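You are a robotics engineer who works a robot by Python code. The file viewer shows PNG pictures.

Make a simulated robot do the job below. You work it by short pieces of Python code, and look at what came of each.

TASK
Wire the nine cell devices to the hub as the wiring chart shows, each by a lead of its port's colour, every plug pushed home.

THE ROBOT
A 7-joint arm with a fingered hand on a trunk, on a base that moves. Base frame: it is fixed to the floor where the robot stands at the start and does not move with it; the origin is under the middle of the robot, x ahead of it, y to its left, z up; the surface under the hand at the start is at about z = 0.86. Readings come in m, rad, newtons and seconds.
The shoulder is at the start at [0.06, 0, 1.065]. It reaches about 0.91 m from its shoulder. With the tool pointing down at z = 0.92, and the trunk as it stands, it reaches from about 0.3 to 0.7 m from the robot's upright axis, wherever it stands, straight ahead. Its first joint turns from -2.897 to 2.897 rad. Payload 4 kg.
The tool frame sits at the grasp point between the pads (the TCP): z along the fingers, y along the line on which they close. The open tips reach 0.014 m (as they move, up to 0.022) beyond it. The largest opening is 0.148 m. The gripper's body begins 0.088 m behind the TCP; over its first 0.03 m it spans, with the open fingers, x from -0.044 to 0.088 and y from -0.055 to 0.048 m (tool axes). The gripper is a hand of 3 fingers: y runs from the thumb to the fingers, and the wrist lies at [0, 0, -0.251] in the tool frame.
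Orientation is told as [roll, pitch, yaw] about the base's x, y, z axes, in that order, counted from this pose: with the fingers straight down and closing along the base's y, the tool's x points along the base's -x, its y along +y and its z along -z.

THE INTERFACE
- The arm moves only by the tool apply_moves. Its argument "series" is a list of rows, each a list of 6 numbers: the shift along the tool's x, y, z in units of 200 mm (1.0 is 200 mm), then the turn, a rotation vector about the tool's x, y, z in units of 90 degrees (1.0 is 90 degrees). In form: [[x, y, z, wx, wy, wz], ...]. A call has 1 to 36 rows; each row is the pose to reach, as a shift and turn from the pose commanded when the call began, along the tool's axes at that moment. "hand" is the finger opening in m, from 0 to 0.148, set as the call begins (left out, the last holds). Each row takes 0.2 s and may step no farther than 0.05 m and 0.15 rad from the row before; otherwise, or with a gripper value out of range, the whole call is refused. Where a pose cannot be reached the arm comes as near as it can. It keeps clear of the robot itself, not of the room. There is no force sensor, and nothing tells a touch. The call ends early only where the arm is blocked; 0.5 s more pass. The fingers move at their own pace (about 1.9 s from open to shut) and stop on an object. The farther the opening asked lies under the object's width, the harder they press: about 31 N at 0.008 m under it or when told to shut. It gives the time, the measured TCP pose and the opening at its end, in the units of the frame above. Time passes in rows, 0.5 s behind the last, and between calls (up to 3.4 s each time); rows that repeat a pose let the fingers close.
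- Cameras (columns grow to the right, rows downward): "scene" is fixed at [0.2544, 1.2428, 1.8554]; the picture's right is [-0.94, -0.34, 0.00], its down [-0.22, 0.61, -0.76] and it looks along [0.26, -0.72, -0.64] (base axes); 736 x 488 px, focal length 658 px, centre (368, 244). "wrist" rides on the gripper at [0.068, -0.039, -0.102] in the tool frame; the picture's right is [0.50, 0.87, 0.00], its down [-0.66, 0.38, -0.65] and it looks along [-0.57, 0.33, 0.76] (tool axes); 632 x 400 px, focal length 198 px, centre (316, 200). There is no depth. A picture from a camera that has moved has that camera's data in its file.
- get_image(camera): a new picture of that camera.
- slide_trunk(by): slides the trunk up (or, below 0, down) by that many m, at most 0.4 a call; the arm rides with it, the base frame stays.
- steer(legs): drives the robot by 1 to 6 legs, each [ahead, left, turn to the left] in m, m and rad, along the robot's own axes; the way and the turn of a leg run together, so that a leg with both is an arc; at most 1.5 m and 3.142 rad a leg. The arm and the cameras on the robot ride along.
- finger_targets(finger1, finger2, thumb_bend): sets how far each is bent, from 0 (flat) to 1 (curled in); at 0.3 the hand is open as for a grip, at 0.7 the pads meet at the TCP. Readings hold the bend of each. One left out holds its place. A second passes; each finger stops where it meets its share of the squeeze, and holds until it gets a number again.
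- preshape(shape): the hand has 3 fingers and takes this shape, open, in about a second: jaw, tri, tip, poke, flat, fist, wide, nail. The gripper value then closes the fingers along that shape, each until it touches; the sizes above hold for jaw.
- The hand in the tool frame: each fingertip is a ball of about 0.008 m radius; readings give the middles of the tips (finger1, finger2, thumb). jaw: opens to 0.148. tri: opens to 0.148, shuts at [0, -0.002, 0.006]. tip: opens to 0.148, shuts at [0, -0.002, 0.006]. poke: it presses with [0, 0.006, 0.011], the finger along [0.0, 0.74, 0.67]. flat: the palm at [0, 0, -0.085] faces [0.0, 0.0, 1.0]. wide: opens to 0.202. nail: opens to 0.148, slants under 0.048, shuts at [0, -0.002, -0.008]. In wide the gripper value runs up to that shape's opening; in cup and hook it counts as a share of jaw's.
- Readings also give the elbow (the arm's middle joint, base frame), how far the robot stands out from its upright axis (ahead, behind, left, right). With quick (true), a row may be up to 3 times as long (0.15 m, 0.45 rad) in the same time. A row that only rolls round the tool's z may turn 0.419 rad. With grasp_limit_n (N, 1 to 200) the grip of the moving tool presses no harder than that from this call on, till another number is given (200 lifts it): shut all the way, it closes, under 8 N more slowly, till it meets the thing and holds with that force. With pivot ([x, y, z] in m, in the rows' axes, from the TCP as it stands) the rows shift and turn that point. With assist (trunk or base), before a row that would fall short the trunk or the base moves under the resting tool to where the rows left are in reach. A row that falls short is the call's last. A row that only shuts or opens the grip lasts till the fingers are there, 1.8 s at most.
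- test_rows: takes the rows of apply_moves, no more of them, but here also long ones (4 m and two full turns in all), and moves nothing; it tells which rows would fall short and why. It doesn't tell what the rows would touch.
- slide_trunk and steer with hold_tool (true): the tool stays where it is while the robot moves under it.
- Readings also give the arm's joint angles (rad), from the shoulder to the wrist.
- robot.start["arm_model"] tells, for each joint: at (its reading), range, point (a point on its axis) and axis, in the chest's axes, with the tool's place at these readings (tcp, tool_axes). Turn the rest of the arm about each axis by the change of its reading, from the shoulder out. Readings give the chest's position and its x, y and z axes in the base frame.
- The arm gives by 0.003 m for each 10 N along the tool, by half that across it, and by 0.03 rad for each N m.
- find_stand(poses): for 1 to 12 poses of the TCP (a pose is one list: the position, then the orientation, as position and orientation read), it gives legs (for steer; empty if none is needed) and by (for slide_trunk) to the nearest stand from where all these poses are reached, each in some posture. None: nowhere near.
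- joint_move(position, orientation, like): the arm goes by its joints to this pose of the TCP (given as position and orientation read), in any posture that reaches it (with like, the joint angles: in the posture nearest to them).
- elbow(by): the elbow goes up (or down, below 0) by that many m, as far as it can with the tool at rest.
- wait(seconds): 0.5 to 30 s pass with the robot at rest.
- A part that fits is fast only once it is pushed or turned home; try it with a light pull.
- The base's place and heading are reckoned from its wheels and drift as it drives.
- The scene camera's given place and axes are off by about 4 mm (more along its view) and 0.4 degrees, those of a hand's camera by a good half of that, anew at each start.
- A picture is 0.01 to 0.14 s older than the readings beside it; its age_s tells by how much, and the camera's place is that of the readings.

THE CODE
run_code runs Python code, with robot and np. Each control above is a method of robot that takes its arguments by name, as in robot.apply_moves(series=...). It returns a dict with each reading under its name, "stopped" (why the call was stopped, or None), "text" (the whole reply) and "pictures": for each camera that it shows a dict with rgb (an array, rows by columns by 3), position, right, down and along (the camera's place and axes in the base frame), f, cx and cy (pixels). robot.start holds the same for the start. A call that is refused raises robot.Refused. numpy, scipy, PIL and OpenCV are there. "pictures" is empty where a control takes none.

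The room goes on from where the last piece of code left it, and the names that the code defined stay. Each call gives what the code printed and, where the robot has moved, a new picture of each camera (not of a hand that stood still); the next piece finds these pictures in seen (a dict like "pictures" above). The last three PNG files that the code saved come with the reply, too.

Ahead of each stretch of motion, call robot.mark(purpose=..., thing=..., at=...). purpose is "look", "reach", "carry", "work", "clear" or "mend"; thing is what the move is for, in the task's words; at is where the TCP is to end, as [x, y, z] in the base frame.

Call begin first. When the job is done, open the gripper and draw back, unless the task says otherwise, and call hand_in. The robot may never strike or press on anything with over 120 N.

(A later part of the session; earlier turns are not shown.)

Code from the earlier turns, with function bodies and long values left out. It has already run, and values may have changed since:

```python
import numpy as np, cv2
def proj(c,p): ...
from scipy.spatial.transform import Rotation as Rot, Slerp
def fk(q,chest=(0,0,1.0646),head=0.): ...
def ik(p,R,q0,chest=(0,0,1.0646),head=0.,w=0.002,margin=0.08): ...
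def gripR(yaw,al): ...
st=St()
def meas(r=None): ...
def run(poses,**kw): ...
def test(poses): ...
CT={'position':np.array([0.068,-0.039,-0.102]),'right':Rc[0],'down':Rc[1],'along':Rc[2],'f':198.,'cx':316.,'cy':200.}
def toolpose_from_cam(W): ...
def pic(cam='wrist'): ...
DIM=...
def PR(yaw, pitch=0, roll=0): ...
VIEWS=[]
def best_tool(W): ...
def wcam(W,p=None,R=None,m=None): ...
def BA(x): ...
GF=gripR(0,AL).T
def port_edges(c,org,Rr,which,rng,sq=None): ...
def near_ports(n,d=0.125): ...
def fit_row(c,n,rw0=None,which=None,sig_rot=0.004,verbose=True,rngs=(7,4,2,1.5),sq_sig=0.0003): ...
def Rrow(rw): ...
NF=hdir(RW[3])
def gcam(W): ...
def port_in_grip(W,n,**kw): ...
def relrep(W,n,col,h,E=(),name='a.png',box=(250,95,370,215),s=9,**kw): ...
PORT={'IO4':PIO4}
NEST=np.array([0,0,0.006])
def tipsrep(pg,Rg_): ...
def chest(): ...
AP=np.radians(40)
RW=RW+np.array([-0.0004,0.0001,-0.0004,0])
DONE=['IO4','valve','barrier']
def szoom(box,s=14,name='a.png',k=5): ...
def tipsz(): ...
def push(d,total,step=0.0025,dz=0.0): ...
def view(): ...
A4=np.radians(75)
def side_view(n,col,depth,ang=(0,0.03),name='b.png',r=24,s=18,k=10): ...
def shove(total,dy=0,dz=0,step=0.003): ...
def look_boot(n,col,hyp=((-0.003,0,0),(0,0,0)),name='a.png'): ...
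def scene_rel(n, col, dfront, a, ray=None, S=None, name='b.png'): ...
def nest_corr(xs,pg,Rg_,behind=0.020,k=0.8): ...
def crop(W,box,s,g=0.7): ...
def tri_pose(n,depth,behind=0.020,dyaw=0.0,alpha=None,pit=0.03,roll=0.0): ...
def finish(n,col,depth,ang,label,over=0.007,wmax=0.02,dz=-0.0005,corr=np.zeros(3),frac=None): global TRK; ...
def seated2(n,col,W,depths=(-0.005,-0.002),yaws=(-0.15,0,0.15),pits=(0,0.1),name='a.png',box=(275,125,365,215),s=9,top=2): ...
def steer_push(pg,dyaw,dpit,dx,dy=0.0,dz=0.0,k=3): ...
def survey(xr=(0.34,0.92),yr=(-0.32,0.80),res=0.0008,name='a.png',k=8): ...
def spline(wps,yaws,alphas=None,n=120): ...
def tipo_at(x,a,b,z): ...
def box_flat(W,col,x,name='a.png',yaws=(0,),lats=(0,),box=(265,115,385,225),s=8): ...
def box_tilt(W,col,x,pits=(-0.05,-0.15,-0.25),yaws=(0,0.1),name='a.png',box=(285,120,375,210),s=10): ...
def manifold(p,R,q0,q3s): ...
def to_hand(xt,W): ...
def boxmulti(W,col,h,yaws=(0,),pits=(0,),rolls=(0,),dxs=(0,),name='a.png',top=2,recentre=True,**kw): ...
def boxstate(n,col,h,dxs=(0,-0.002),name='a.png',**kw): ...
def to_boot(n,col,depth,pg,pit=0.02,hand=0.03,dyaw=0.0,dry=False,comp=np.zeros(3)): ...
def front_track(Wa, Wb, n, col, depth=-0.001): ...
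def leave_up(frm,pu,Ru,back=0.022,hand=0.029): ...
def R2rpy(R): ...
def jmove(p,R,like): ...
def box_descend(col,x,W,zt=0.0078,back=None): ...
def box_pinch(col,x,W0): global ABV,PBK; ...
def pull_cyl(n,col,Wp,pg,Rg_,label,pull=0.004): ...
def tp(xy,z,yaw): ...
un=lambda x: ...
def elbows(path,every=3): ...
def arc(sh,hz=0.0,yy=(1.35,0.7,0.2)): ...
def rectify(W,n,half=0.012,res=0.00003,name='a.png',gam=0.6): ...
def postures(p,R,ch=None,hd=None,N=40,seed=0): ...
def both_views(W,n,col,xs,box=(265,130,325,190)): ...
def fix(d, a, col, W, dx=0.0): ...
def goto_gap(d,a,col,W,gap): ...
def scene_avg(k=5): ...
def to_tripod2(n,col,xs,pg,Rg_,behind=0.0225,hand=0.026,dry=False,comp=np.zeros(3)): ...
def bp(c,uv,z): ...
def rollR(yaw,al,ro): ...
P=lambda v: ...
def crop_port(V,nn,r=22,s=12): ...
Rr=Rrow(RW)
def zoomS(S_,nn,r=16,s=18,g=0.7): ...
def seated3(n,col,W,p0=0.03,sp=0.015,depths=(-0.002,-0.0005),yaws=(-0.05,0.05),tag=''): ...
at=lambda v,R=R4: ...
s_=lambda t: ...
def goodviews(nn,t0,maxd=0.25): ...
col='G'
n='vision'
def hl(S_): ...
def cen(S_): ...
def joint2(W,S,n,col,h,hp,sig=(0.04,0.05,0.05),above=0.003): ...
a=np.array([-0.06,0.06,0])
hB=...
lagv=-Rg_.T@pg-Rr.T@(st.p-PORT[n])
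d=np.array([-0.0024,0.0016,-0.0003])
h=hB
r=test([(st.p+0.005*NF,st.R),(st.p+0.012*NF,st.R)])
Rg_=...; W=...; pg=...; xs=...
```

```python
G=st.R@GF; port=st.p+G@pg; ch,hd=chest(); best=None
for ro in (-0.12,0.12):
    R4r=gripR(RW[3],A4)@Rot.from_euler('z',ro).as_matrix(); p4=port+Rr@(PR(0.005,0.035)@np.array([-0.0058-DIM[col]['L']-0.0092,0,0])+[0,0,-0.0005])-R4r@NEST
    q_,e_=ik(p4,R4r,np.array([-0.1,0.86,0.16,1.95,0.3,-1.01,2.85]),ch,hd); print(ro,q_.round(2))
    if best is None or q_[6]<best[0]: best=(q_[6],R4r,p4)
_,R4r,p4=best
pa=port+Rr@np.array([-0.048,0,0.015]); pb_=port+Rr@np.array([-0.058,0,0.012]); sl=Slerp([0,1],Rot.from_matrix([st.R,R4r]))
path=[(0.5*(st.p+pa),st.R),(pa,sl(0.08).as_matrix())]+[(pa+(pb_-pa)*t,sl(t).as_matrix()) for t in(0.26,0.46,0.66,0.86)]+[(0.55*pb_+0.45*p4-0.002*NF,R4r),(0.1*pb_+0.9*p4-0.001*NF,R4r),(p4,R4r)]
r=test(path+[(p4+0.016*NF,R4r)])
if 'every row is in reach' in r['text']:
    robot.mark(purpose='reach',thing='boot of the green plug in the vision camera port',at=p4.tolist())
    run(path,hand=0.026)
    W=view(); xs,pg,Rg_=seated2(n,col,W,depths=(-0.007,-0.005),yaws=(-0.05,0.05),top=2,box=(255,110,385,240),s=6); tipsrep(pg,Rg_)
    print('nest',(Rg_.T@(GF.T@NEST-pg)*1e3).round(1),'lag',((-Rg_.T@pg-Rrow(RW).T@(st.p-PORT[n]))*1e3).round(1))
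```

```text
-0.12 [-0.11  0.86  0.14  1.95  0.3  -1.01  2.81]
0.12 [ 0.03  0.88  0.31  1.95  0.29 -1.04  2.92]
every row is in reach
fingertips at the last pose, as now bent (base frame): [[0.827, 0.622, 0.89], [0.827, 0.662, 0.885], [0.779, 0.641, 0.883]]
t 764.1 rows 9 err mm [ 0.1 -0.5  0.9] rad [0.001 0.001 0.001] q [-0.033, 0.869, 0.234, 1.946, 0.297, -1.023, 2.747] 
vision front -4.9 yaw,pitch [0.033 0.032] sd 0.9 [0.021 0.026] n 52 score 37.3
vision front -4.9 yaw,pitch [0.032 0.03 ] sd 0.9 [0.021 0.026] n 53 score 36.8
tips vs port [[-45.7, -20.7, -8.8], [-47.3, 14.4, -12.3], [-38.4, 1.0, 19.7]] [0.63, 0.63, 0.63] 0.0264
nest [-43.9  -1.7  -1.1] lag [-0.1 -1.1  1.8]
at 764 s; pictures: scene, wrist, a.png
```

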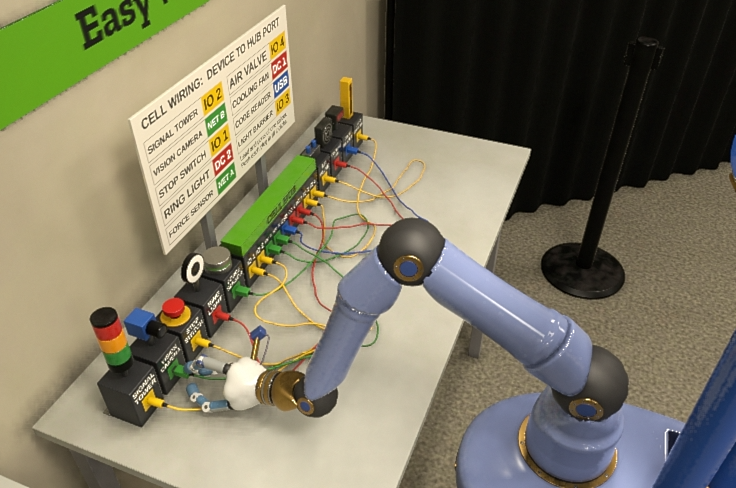

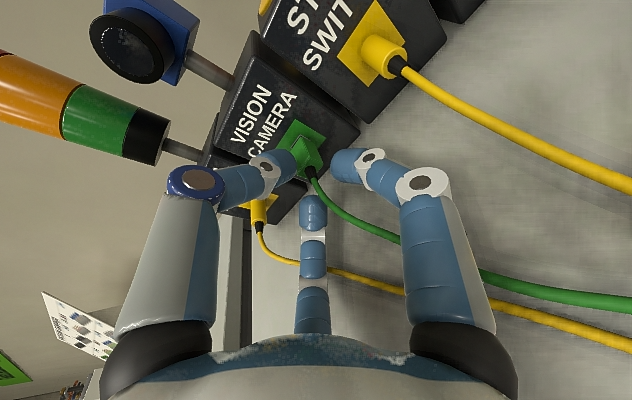

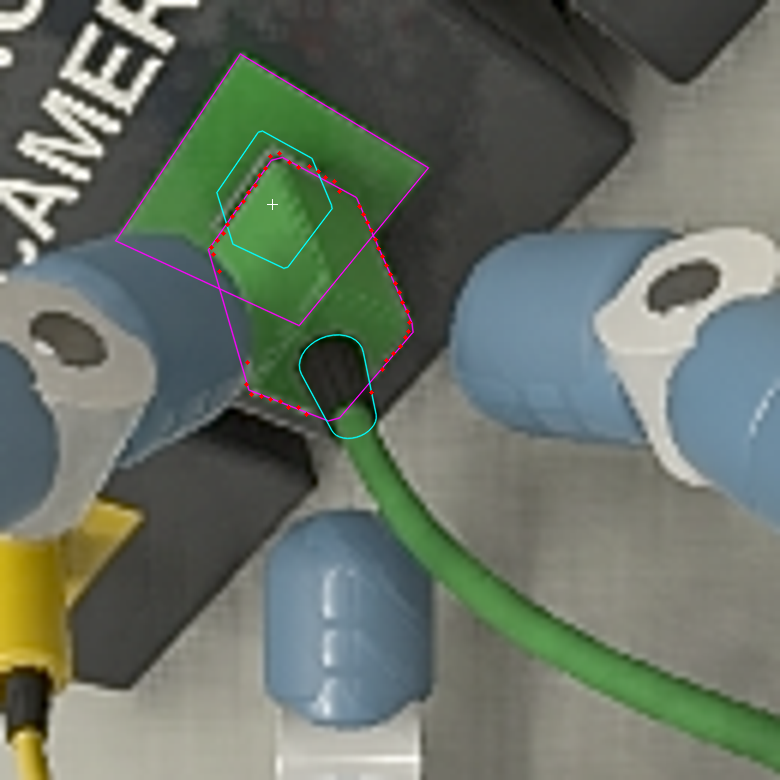

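```python
print(n,col,st.p,PORT[n])
robot.mark(purpose='work',thing='green plug in the vision port',at=[float(x) for x in st.p+Rr@np.array([0.015,0,0])])
run([(st.p+Rr@np.array([0.0018,0.0006,0]),st.R)]*3,hand=0.0)
W,pg,Rg_=look_boot(n,col)
t=(np.array(st.last['fingertips'])@GF-pg)@Rg_; cen=t.mean(0); lagv=-Rg_.T@pg-Rr.T@(st.p-PORT[n])
print(np.round(t*1000,1),np.round(cen*1000,1),np.round(lagv*1000,1))
```

```text
vision G [0.80762796 0.64362062 0.89993433] [0.85719332 0.64252947 0.90133581]
t 765.2 rows 3 err mm [-0.9 -1.6  0.8] rad [0.001 0.001 0.001] q [-0.033, 0.874, 0.232, 1.937, 0.295, -1.018, 2.745] 
tips vs port [[-43.0, -12.5, -5.6], [-42.7, 7.0, -8.1], [-38.9, 0.1, 9.4]] [0.68, 0.69, 0.68] 0.0042
hand [-47.7  -1.7  -0.1] lag [ 0.1 -1.7  1.3]
[[-43.  -12.5  -5.6]
 [-42.7   7.   -8.1]
 [-38.9   0.1   9.4]] [-41.5  -1.8  -1.4] [ 0.1 -1.7  1.3]
at 765 s; pictures: scene, wrist, a.png
```

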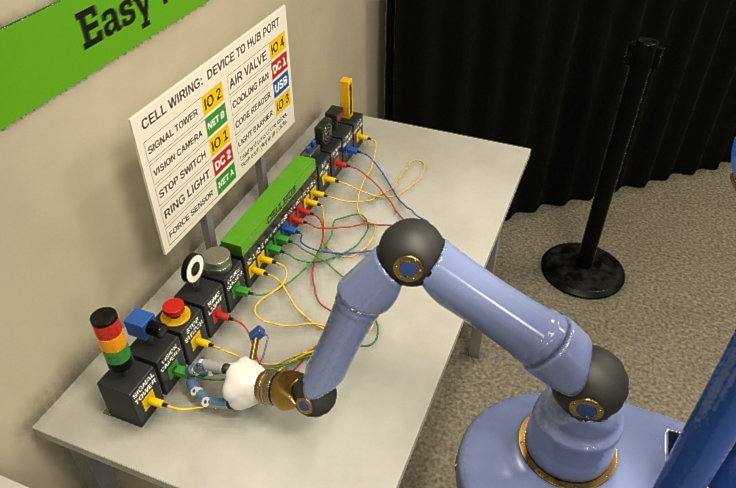

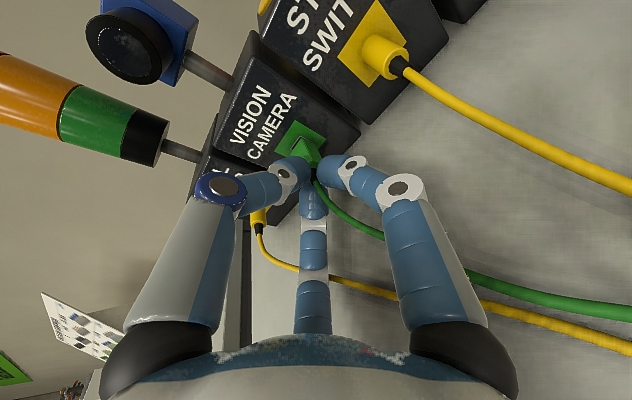

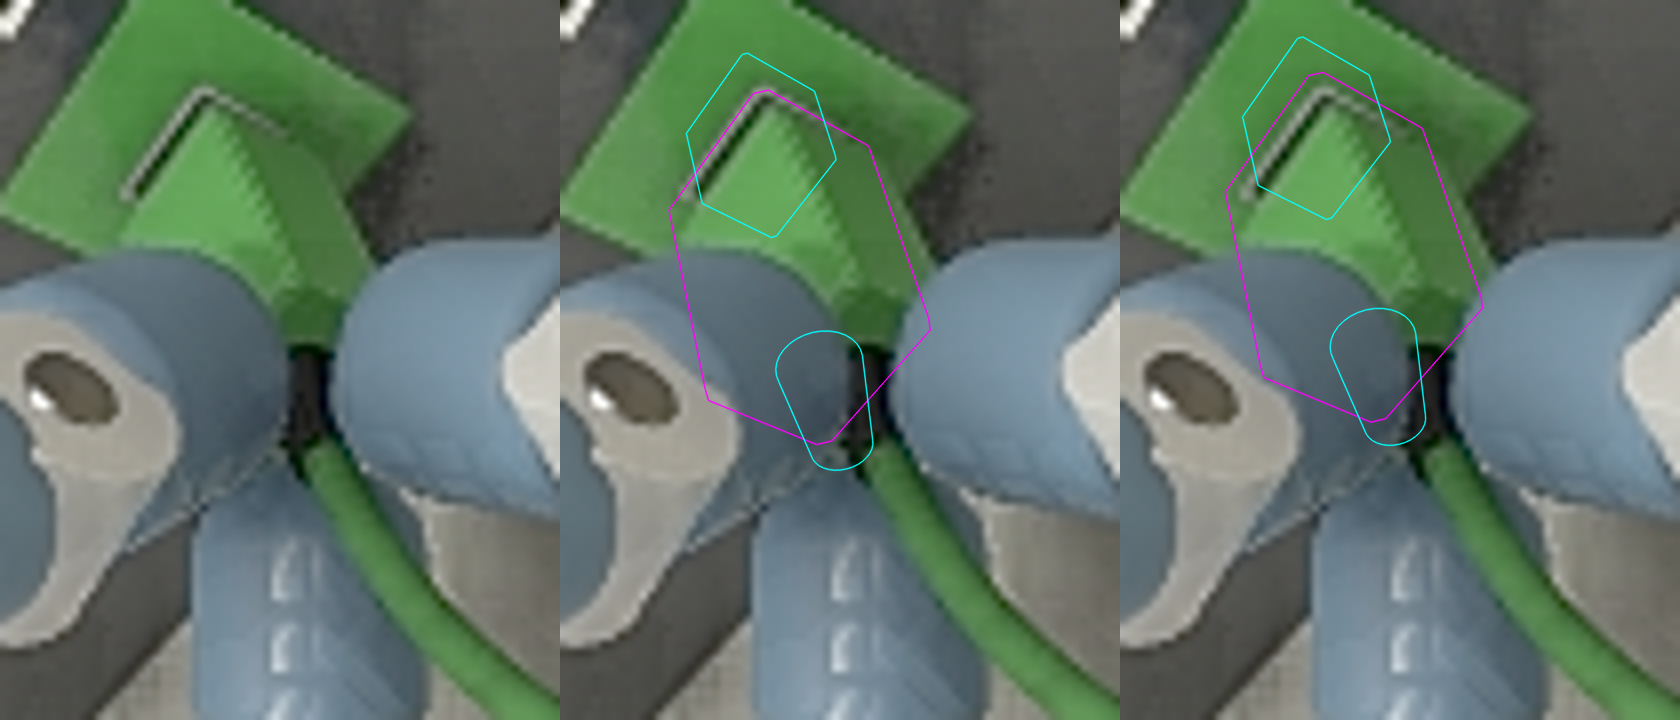

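```python
tot=-0.0365-cen[0]+0.009+lagv[0]; dy=float(np.clip(-0.9*cen[1],-0.0015,0.0015)); dz=float(np.clip(-0.5*cen[2],-0.0015,0.0015))
print(tot,dy,dz)
p0=st.p.copy(); Rc=st.R.copy()
robot.mark(purpose='work',thing='push the green plug home in the vision port',at=[float(x) for x in p0+Rr@np.array([tot,dy,dz])])
rows=[(p0+Rr@np.array([tot*f,dy*min(1,2*f),dz*min(1,2*f)]),Rc) for f in (0.2,0.4,0.6,0.8,1.0)]
run(rows)
W,pg,Rg_=look_boot(n,col)
t=(np.array(st.last['fingertips'])@GF-pg)@Rg_; cen=t.mean(0); lagv=-Rg_.T@pg-Rr.T@(st.p-PORT[n])
print(np.round(t*1000,1),np.round(cen*1000,1),np.round(lagv*1000,1))
print(front_track(W,W,n,col))
```

```text
0.01414641904871936 0.0015 0.0007184292490358667
t 766.6 rows 5 err mm [-10.   -0.3   2.8] rad [ 0.008 -0.007  0.001] q [-0.033, 0.885, 0.236, 1.911, 0.298, -1.009, 2.74] 
Traceback (most recent call last):
  File "code23", line 25, in port_in_grip
    pb,Rb=best_tool(W); c=wcam(W,pb,Rb); x,(org,Rr),E=fit_row(c,n,sq_sig=0.00005,**kw); G=Rb@GF
                                                      ~~~~~~~^^^^^^^^^^^^^^^^^^^^^^^^^
  File "code20", line 54, in fit_row
    s=least_squares(lambda x:np.r_[port_res(c,*un(x),E,x[6])/0.3,x[3:6]/sig_rot,(x[6]-SQ)/sq_sig,(x[:3]-x00[:3])/0.01],x,x_scale=1e-3,loss='soft_l1');x=s.x
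  File "code20", line 54, in <lambda>
    s=least_squares(lambda x:np.r_[port_res(c,*un(x),E,x[6])/0.3,x[3:6]/sig_rot,(x[6]-SQ)/sq_sig,(x[:3]-x00[:3])/0.01],x,x_scale=1e-3,loss='soft_l1');x=s.x
                                   ~~~~~~~~^^^^^^^^^^^^^^^^^
  File "code20", line 44, in port_res
    return ((proj(c,L@Rr.T+org)-np.array([e[3] for e in E]))*np.array([e[4] for e in E])).sum(1)
                    ~^~~~~
ValueError: matmul: Input operand 1 has a mismatch in its core dimension 0, with gufunc signature (n?,k),(k,m?)->(n?,m?) (size 3 is different from 0)
at 767 s; pictures: scene, wrist
```

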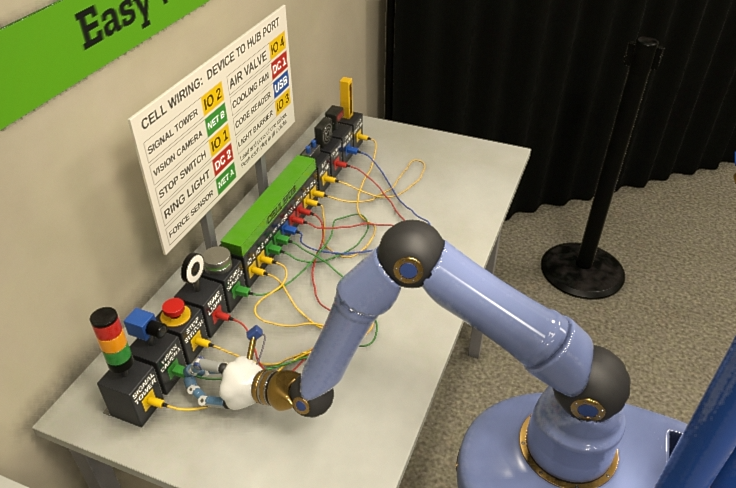

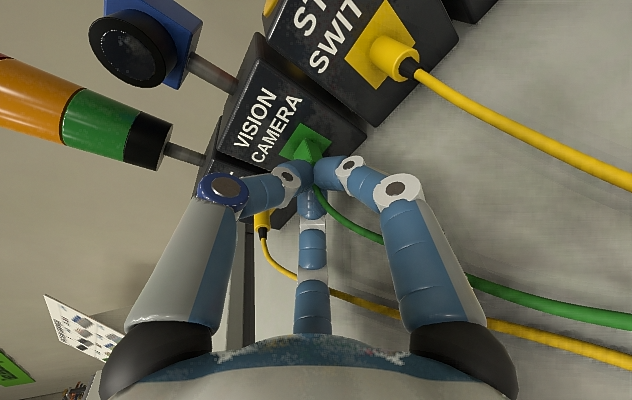

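```python
import inspect
try:
    W,pg,Rg_=look_boot(n,col)
    print('ok')
except Exception as e:
    print('fail',repr(e))
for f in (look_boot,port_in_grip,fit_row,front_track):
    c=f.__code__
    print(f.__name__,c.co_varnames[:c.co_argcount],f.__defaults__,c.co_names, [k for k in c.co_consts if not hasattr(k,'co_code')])
print(st.last['fingertips'],st.last['position'])
```

```text
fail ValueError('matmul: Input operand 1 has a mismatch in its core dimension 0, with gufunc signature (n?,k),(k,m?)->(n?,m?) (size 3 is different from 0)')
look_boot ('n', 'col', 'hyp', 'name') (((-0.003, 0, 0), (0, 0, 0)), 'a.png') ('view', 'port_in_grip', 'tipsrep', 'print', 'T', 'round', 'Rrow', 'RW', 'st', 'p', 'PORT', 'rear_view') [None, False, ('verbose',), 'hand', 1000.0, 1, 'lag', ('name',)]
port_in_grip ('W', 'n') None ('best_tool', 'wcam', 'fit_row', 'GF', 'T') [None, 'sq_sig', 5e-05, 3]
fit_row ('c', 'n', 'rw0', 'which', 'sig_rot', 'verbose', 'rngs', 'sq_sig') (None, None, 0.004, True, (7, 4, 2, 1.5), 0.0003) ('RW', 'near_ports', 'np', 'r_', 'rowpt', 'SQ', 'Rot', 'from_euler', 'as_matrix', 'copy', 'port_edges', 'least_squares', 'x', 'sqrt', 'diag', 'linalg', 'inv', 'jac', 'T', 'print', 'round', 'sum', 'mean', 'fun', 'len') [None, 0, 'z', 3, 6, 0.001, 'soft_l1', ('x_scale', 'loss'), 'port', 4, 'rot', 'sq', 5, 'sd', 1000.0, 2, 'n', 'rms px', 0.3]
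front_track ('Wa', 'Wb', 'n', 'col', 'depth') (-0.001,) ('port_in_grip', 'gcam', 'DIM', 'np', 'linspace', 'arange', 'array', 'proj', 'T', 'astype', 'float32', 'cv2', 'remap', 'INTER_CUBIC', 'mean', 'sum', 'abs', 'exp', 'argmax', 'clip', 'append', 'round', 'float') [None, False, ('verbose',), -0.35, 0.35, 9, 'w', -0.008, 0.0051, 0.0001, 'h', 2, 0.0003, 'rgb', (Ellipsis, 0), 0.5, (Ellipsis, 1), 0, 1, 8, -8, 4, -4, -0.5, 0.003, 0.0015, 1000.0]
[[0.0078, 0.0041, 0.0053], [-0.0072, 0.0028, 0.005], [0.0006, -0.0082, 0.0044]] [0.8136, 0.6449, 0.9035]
at 767 s; pictures: none, as the robot has not moved
```

```python
W=view() if view.__code__.co_argcount==0 or len(view.__defaults__ or ())==view.__code__.co_argcount else None
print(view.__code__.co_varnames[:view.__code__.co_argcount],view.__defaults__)
pb,Rb=best_tool(W); c=wcam(W,pb,Rb)
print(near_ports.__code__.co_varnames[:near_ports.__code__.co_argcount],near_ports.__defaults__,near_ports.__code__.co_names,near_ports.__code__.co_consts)
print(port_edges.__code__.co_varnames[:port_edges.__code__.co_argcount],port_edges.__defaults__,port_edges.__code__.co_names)
try:
    print(near_ports(c))
except Exception as e: print(repr(e))
try:
    print(near_ports(n))
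except Exception as e: print(repr(e))
for wh in (['vision'],['stop'],['vision','stop'],['vision','stop','tower']):
    try:
        x,(org,Rr_),E=fit_row(c,n,which=wh,sq_sig=0.00005)
        print(wh,len(E))
    except Exception as e: print(wh,repr(e)[:60])
```

```text
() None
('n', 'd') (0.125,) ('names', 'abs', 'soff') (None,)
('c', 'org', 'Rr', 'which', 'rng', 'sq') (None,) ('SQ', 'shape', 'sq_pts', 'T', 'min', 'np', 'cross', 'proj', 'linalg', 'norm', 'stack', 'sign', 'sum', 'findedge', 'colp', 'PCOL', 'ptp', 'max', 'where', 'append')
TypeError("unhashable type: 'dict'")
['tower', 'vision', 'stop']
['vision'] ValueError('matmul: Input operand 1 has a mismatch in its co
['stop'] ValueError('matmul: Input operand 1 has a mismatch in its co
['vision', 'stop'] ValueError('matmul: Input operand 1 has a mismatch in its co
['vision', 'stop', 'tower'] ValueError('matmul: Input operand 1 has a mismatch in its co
at 767 s; pictures: none, as the robot has not moved
```

```python
print(pb,Rb, st.last['position'],st.last['orientation'])
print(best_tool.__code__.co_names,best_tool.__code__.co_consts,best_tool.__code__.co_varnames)
print({k:(v if k!='rgb' else v.shape) for k,v in W.items()})
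print(proj(c,np.array([PORT['vision'],PORT['stop'],PORT['tower']])))
```

```text
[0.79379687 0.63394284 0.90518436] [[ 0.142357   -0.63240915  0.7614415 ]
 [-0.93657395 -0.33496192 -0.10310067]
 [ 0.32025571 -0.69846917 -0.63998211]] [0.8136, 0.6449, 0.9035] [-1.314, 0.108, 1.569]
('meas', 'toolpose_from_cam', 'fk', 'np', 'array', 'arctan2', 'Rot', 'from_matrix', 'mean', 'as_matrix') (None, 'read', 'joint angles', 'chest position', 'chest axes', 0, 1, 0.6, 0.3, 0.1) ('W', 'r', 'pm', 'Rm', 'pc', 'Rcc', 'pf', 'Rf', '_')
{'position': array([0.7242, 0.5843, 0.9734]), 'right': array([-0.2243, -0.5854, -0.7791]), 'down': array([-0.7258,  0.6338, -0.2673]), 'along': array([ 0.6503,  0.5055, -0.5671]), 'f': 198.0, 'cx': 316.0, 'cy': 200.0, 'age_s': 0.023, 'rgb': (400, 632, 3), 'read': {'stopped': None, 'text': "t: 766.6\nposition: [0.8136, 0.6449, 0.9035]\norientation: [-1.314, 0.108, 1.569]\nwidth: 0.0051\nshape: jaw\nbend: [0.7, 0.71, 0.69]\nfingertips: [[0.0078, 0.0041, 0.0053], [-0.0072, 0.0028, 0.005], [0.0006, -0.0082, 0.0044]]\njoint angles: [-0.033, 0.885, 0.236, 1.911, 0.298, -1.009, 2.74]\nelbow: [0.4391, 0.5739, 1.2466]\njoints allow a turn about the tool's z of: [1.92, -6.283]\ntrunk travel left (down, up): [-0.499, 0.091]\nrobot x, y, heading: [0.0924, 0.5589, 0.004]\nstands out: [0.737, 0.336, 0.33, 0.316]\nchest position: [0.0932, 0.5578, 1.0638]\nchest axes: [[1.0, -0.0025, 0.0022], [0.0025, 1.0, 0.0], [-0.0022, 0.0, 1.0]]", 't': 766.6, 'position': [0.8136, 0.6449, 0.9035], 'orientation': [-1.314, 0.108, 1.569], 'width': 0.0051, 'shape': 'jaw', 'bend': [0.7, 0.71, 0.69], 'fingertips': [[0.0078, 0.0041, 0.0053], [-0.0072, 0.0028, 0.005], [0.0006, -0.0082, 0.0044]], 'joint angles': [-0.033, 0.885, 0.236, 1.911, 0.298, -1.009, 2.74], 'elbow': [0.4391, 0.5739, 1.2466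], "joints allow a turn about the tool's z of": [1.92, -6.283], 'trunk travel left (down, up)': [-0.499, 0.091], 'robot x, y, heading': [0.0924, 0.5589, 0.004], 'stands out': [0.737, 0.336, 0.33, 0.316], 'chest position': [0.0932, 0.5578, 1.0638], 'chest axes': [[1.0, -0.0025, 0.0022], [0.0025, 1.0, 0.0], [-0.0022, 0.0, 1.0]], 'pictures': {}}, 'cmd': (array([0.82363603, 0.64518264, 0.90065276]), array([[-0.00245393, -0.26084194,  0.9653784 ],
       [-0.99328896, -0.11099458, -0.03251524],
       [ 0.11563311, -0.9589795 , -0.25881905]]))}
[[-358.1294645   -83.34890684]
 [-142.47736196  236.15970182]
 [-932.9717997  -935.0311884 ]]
at 767 s; pictures: none, as the robot has not moved
```

```python
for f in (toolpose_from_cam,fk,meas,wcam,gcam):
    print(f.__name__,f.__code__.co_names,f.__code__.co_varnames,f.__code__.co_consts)
import dis
dis.dis(toolpose_from_cam)
g=globals()
users=[k for k,v in g.items() if callable(v) and hasattr(v,'__code__') and any(nm in v.__code__.co_names for nm in ('Rc','p0','rows','tot','dy','dz','c','pb','Rb','x','E','org','wh','f','g'))]
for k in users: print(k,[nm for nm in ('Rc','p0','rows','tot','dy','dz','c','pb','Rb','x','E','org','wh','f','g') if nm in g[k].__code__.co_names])
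```

```text
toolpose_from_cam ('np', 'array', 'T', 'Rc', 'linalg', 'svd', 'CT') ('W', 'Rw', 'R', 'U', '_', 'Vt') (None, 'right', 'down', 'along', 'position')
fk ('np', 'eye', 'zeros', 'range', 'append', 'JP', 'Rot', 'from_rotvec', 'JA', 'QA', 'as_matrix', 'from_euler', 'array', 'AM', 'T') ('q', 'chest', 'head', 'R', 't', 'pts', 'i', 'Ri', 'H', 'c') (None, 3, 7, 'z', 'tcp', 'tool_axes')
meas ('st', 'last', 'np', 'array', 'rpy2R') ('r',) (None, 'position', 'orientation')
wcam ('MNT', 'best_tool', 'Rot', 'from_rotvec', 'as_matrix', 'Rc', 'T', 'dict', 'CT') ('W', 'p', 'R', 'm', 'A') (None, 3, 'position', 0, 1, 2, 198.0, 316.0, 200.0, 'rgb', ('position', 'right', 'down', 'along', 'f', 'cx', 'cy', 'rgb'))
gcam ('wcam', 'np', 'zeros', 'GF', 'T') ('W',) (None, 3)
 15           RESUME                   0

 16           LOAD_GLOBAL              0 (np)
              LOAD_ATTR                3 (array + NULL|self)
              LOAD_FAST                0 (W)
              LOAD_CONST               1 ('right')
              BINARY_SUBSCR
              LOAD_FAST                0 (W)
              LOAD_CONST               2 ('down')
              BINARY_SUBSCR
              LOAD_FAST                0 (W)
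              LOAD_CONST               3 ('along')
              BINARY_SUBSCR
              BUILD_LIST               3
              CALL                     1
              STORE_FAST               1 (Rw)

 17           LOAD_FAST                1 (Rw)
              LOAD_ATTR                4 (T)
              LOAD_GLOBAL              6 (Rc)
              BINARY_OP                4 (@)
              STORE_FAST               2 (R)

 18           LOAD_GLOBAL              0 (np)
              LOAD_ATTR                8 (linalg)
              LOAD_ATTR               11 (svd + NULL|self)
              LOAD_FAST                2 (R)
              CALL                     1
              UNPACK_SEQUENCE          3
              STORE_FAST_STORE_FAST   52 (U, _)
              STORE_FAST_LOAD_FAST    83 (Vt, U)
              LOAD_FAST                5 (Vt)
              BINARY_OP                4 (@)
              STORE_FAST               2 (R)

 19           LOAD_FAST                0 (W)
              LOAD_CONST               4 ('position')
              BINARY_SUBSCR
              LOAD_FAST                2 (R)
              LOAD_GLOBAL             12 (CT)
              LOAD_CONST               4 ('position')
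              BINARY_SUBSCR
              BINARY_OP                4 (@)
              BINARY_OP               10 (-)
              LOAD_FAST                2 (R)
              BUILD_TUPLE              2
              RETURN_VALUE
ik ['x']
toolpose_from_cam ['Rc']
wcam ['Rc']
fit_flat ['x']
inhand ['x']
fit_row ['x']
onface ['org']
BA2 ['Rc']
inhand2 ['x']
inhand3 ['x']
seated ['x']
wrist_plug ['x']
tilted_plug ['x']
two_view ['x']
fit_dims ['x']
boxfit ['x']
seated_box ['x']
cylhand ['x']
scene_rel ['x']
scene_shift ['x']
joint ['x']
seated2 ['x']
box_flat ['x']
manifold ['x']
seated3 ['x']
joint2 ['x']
at 767 s; pictures: none, as the robot has not moved
```

```python
print({k:v for k,v in CT.items() if k!='rgb'})
Rc=np.array([CT['right'],CT['down'],CT['along']],float)
print(Rc@Rc.T)
pc_,Rc_=toolpose_from_cam(W); pm_,Rm_=meas(W['read'])
print(pc_,pm_,Rot.from_matrix(Rc_.T@Rm_).as_rotvec())
```

```text
{'position': array([ 0.068, -0.039, -0.102]), 'right': array([0.5   , 0.866 , 0.0002]), 'down': array([-0.6547,  0.378 , -0.6546]), 'along': array([-0.567 ,  0.3272,  0.756 ]), 'f': 198.0, 'cx': 316.0, 'cy': 200.0}
[[ 0.99995604 -0.00013292  0.0000064 ]
 [-0.00013292  1.00001725  0.0000189 ]
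 [ 0.0000064   0.0000189   1.00008484]]
[0.81320901 0.64458128 0.90274192] [0.8136 0.6449 0.9035] [ 0.00178721 -0.00356482 -0.00177006]
at 767 s; pictures: none, as the robot has not moved
```

```python
U_,_,Vt_=np.linalg.svd(Rc); Rc=U_@Vt_
W,pg,Rg_=look_boot(n,col)
t=(np.array(st.last['fingertips'])@GF-pg)@Rg_; cen=t.mean(0); lagv=-Rg_.T@pg-Rr.T@(st.p-PORT[n])
print(np.round(t*1000,1),np.round(cen*1000,1),np.round(lagv*1000,1))
print(front_track(W,W,n,col))
```

```text
tips vs port [[-38.5, -7.9, -2.4], [-38.9, 7.2, -2.7], [-36.5, 0.7, 8.9]] [0.7, 0.71, 0.69] 0.0051
hand [-42.8   0.3   2.1] lag [-9.2 -1.2  2.7]
[[-38.5  -7.9  -2.4]
 [-38.9   7.2  -2.7]
 [-36.5   0.7   8.9]] [-38.   -0.    1.3] [-9.2 -1.2  2.7]
[-2.13, -2.13]
at 767 s; pictures: a.png
```

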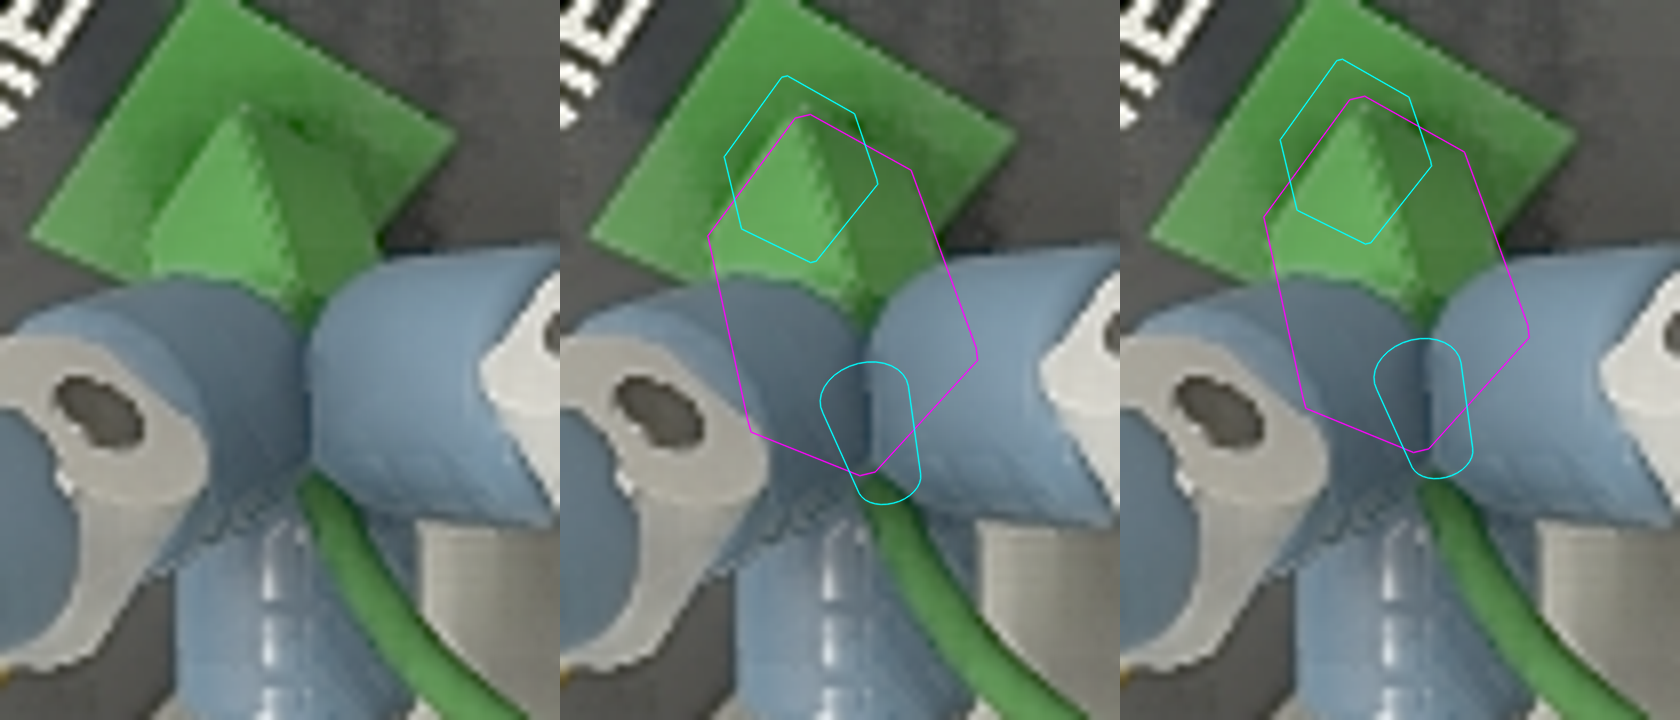

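```python
pA=st.p.copy(); RA_=st.R.copy()
robot.mark(purpose='work',thing='push the green plug home in the vision port',at=[float(x) for x in pA+Rr@np.array([0.0035,0,-0.0012])])
run([(pA+Rr@np.array([0.0035*f_,0,-0.0012*f_]),RA_) for f_ in (0.5,1.0)])
W,pg,Rg_=look_boot(n,col)
t=(np.array(st.last['fingertips'])@GF-pg)@Rg_; cen=t.mean(0); lagv=-Rg_.T@pg-Rr.T@(st.p-PORT[n])
print(np.round(t*1000,1),np.round(cen*1000,1),np.round(lagv*1000,1))
print(front_track(W,W,n,col))
```

```text
t 767.2 rows 2 err mm [-10.9  -0.5   2. ] rad [ 0.006 -0.008  0.002] q [-0.033, 0.89, 0.236, 1.902, 0.298, -1.005, 2.738] 
tips vs port [[-37.3, -8.1, -1.1], [-36.9, 7.4, -3.0], [-35.0, 1.5, 8.1]] [0.7, 0.71, 0.69] 0.005
hand [-40.8   0.6   1.7] lag [-10.7  -0.9   3.6]
[[-37.3  -8.1  -1.1]
 [-36.9   7.4  -3. ]
 [-35.    1.5   8.1]] [-36.4   0.3   1.3] [-10.7  -0.9   3.6]
[-0.48, -0.48]
at 767 s; pictures: scene, wrist, a.png
```

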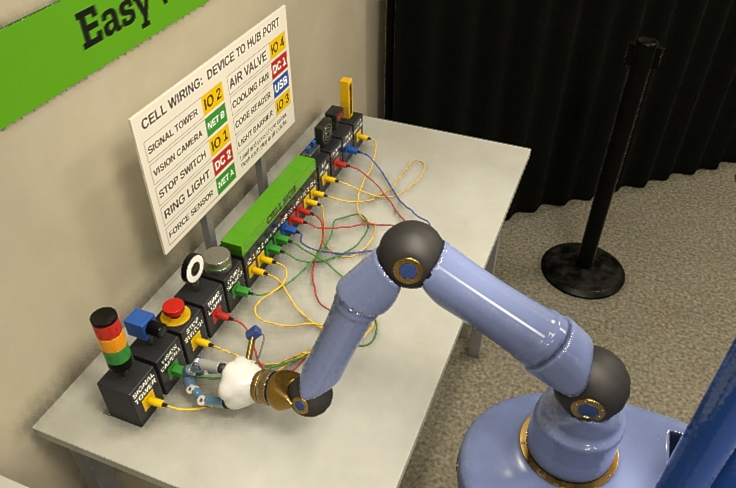

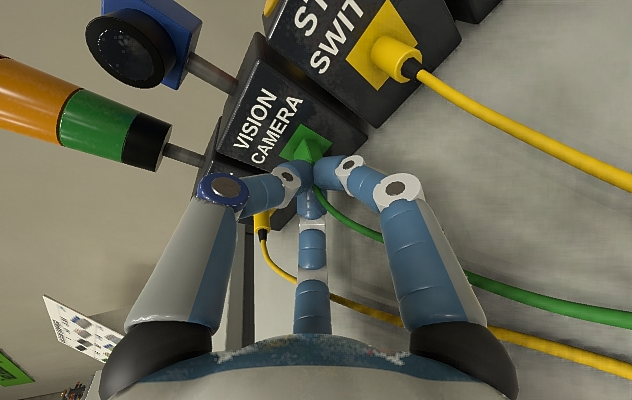

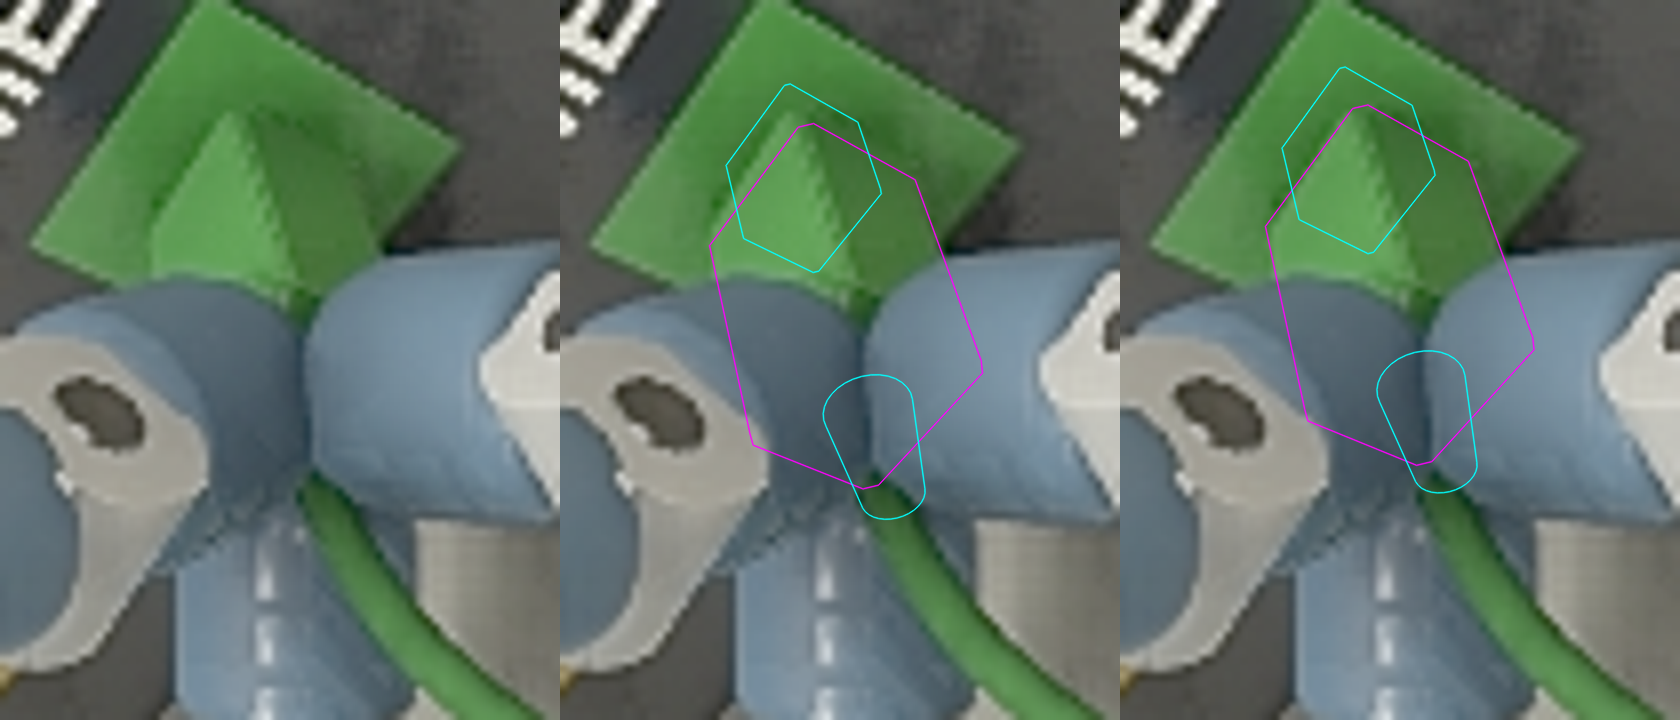

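```python
Wpush=W
pA=st.p.copy(); RA_=st.R.copy(); bk=lagv[0]-0.0030
robot.mark(purpose='work',thing='light pull on the green plug in the vision port',at=[float(x) for x in pA+Rr@np.array([bk,0,0.0009])])
run([(pA+Rr@np.array([bk*f_,0,0.0009*f_]),RA_) for f_ in (0.6,1.0)])
W,pg,Rg_=look_boot(n,col)
t=(np.array(st.last['fingertips'])@GF-pg)@Rg_; cen=t.mean(0); lagv=-Rg_.T@pg-Rr.T@(st.p-PORT[n])
print(np.round(t*1000,1),np.round(cen*1000,1),np.round(lagv*1000,1))
print(front_track(Wpush,W,n,col))
```

```text
t 767.9 rows 2 err mm [ 2.2 -0.8  0.6] rad [ 0.006 -0.01  -0.001] q [-0.033, 0.885, 0.239, 1.916, 0.298, -1.019, 2.738] 
tips vs port [[-37.0, -7.7, -2.0], [-36.9, 6.8, -2.3], [-34.9, 1.4, 8.0]] [0.7, 0.71, 0.69] 0.005
hand [-41.3   0.7   1.3] lag [ 2.5 -0.9  2.3]
[[-37.   -7.7  -2. ]
 [-36.9   6.8  -2.3]
 [-34.9   1.4   8. ]] [-36.3   0.2   1.2] [ 2.5 -0.9  2.3]
[-0.48, -0.26]
at 768 s; pictures: scene, wrist, a.png
```

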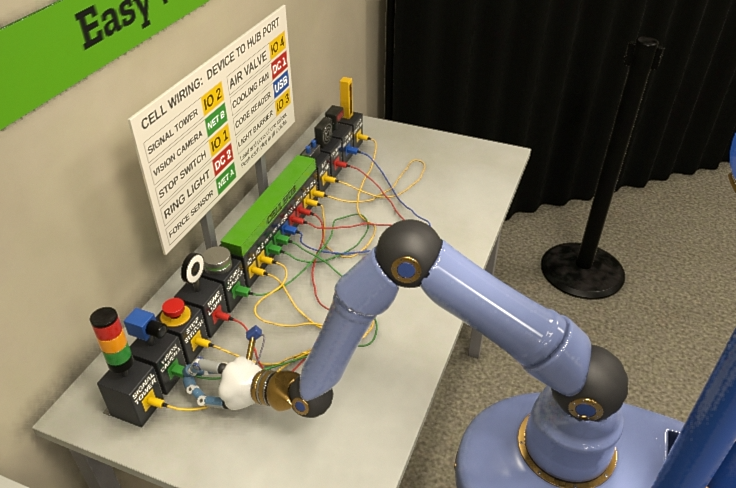

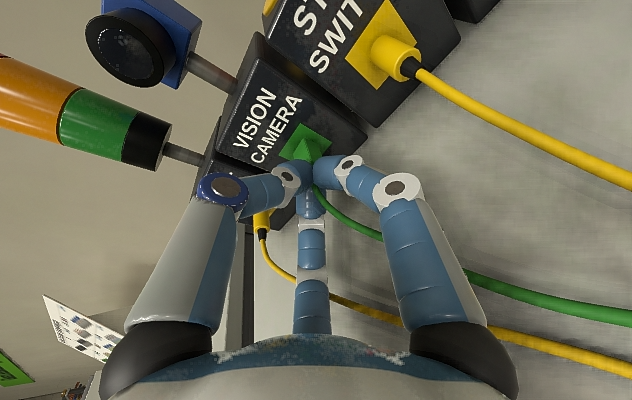

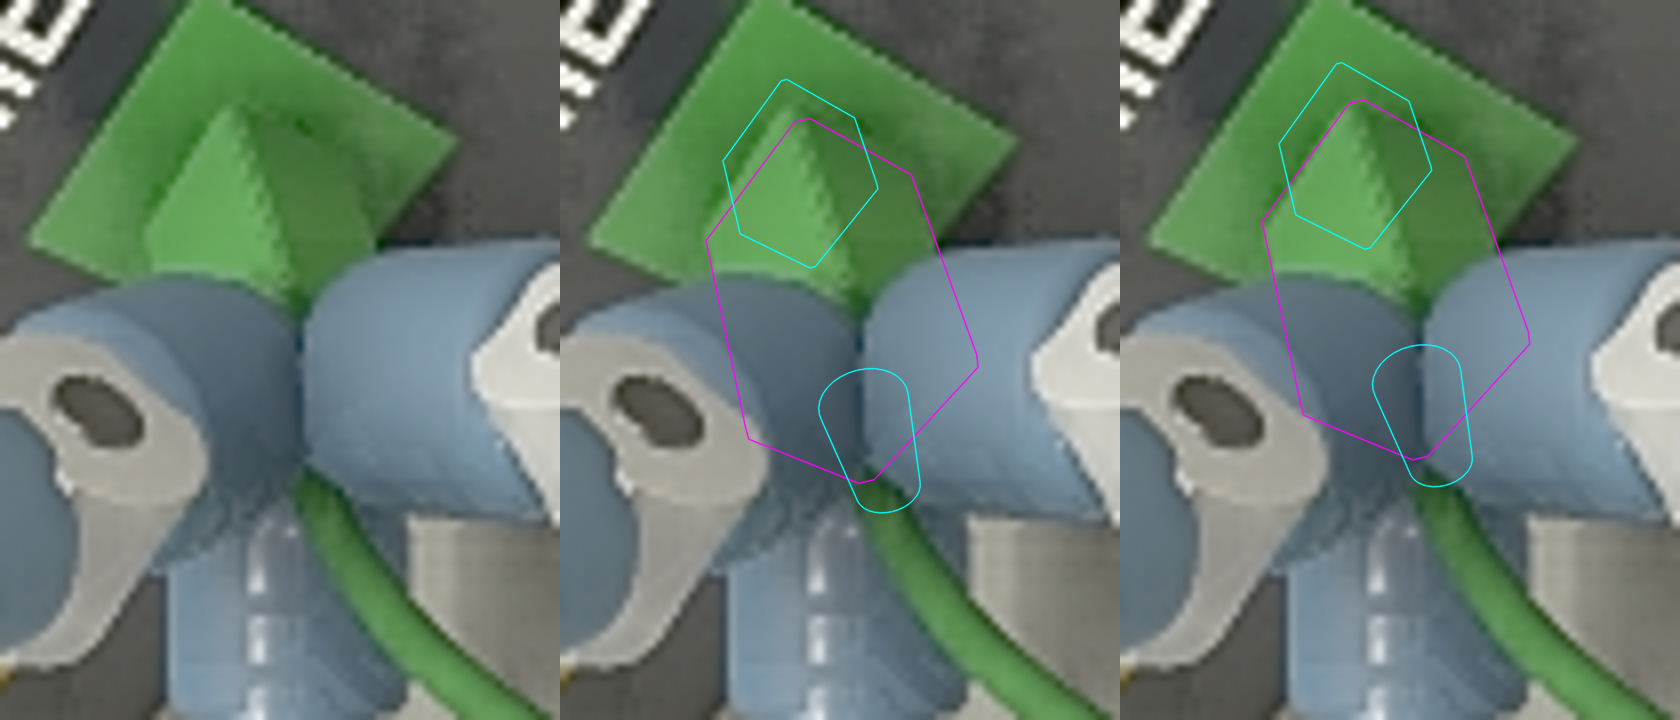

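```python
pA=st.p.copy(); RA_=st.R.copy(); P_=PORT[n]
Rend=gripR(RW[3]+0.08,AP)
print(Rot.from_matrix(RA_.T@Rend).as_rotvec(), AP, Rr.T@(pA-P_))
def slerpR(Ra,Rb_,f_): return Ra@Rot.from_rotvec(f_*Rot.from_matrix(Ra.T@Rb_).as_rotvec()).as_matrix()
ang_=np.linalg.norm(Rot.from_matrix(RA_.T@Rend).as_rotvec())
pts_=[(Rr.T@(pA-P_)*1000+np.array([1.0,0,0]),0),(Rr.T@(pA-P_)*1000+np.array([-1,0,2]),0),((-50,1,10),0),((-54,2,24),0.15),((-54,10,34),0.42),((-53,20,40),0.72),((-52,30,42),1.0)]
rws=[(P_+Rr@(np.array(a_)/1000),slerpR(RA_,Rend,f_)) for a_,f_ in pts_]
print(ang_)
print(test(rws))
```

```text
[-0.60541523 -0.10503353  0.0725423 ] 0.6981317007977318 [-0.04378521  0.00152205 -0.00098305]
0.6187261383270194
every row is in reach
fingertips at the last pose, as now bent (base frame): [[0.808, 0.666, 0.937], [0.808, 0.681, 0.938], [0.816, 0.674, 0.944]]
{'stopped': None, 'text': 'every row is in reach\nfingertips at the last pose, as now bent (base frame): [[0.808, 0.666, 0.937], [0.808, 0.681, 0.938], [0.816, 0.674, 0.944]]', 'every row is in reach': '', 'fingertips at the last pose, as now bent (base frame)': [[0.808, 0.666, 0.937], [0.808, 0.681, 0.938], [0.816, 0.674, 0.944]], 'pictures': {}}
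at 768 s; pictures: scene, wrist
```

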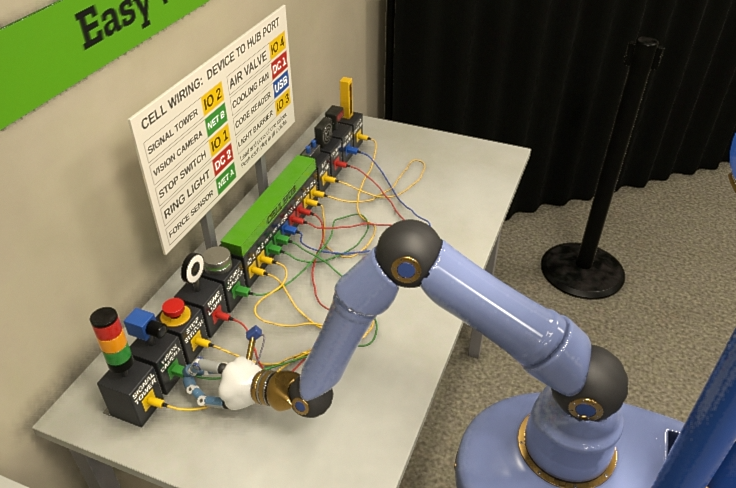

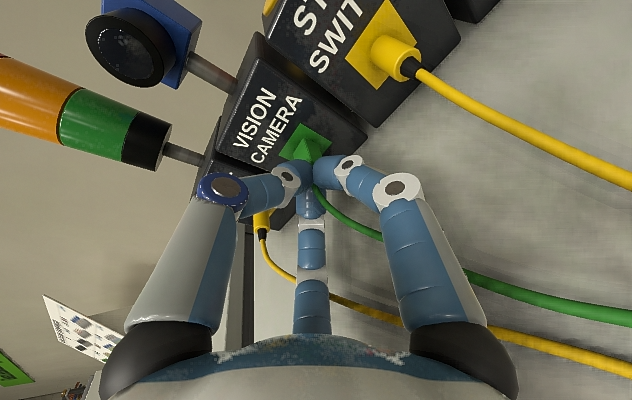

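```python
pts_=[(Rr.T@(pA-P_)*1000+np.array([1.0,0,0]),0),(Rr.T@(pA-P_)*1000+np.array([-1,0,2]),0),((-50,1,10),0),((-54,2,23),0.1),((-56,7,32),0.32),((-56,14,38),0.55),((-55,22,41),0.78),((-54,30,42),1.0)]
rws=[(P_+Rr@(np.array(a_)/1000),slerpR(RA_,Rend,f_)) for a_,f_ in pts_]
robot.mark(purpose='clear',thing='green plug in the vision port',at=[float(v_) for v_ in rws[-1][0]])
run(rws,hand=0.018)
W=view()
for nn_,cc_ in (('vision','G'),('tower','Y'),('stop','Y')):
    try: print(nn_,seated3(nn_,cc_,W))
    except Exception as e: print(nn_,repr(e))
```

```text
t 770.3 rows 8 err mm [ 1.4 -1.2  0.2] rad [-0.001  0.     0.003] q [-0.761, 0.78, -0.787, 1.63, 1.155, 0.37, 2.428] 
 vision front -0.66 sd 0.24 yaw,pitch [-0.007  0.028] n 79 score 48 cam [-84. -38. 142.]
vision [-0.00065645 -0.00720655  0.02816953 -0.00001118  0.00001447]
 tower front 0.40 sd 0.53 yaw,pitch [0.023 0.03 ] n 19 score 16 cam [ -84. -113.  142.]
tower [ 0.00040419  0.02291605  0.03016474 -0.00004408 -0.00003235]
 stop front -2.00 sd 0.31 yaw,pitch [0.022 0.031] n 47 score 33 cam [-84.  37. 142.]
stop [-0.00200178  0.02228122  0.03133732 -0.00007813  0.00003272]
at 770 s; pictures: scene, wrist
```

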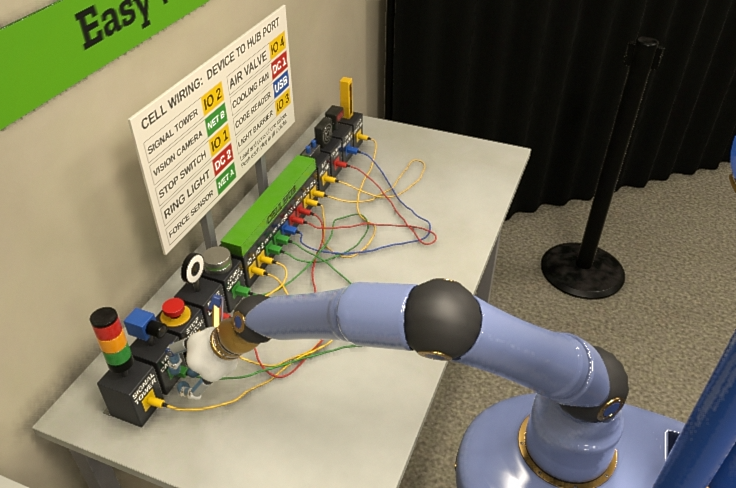

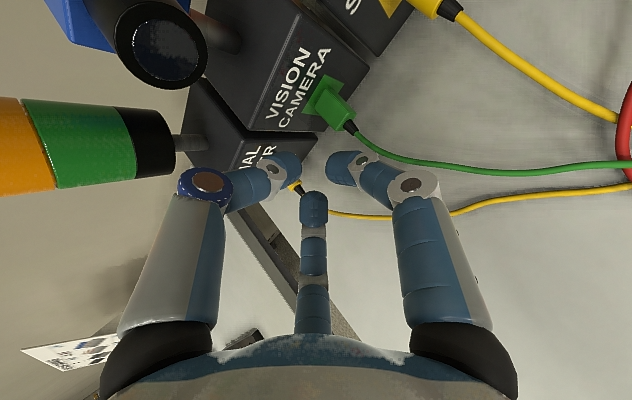

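```python
DONE.append('vision') if isinstance(DONE,list) else None
VIEWS['vision_end']=W if isinstance(VIEWS,dict) else None
for nn_,cc_ in (('stop','Y'),('tower','Y')):
    try: print(nn_,seated3(nn_,cc_,Wpush))
    except Exception as e: print(nn_,repr(e))
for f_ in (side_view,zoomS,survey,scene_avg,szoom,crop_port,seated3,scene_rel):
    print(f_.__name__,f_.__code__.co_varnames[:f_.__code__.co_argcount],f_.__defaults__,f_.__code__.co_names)
print({k:np.round(v,3).tolist() for k,v in PORT.items()})
```

```text
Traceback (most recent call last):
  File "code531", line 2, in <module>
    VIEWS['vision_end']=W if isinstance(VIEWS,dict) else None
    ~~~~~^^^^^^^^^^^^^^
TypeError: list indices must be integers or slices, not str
at 770 s; pictures: none, as the robot has not moved
```

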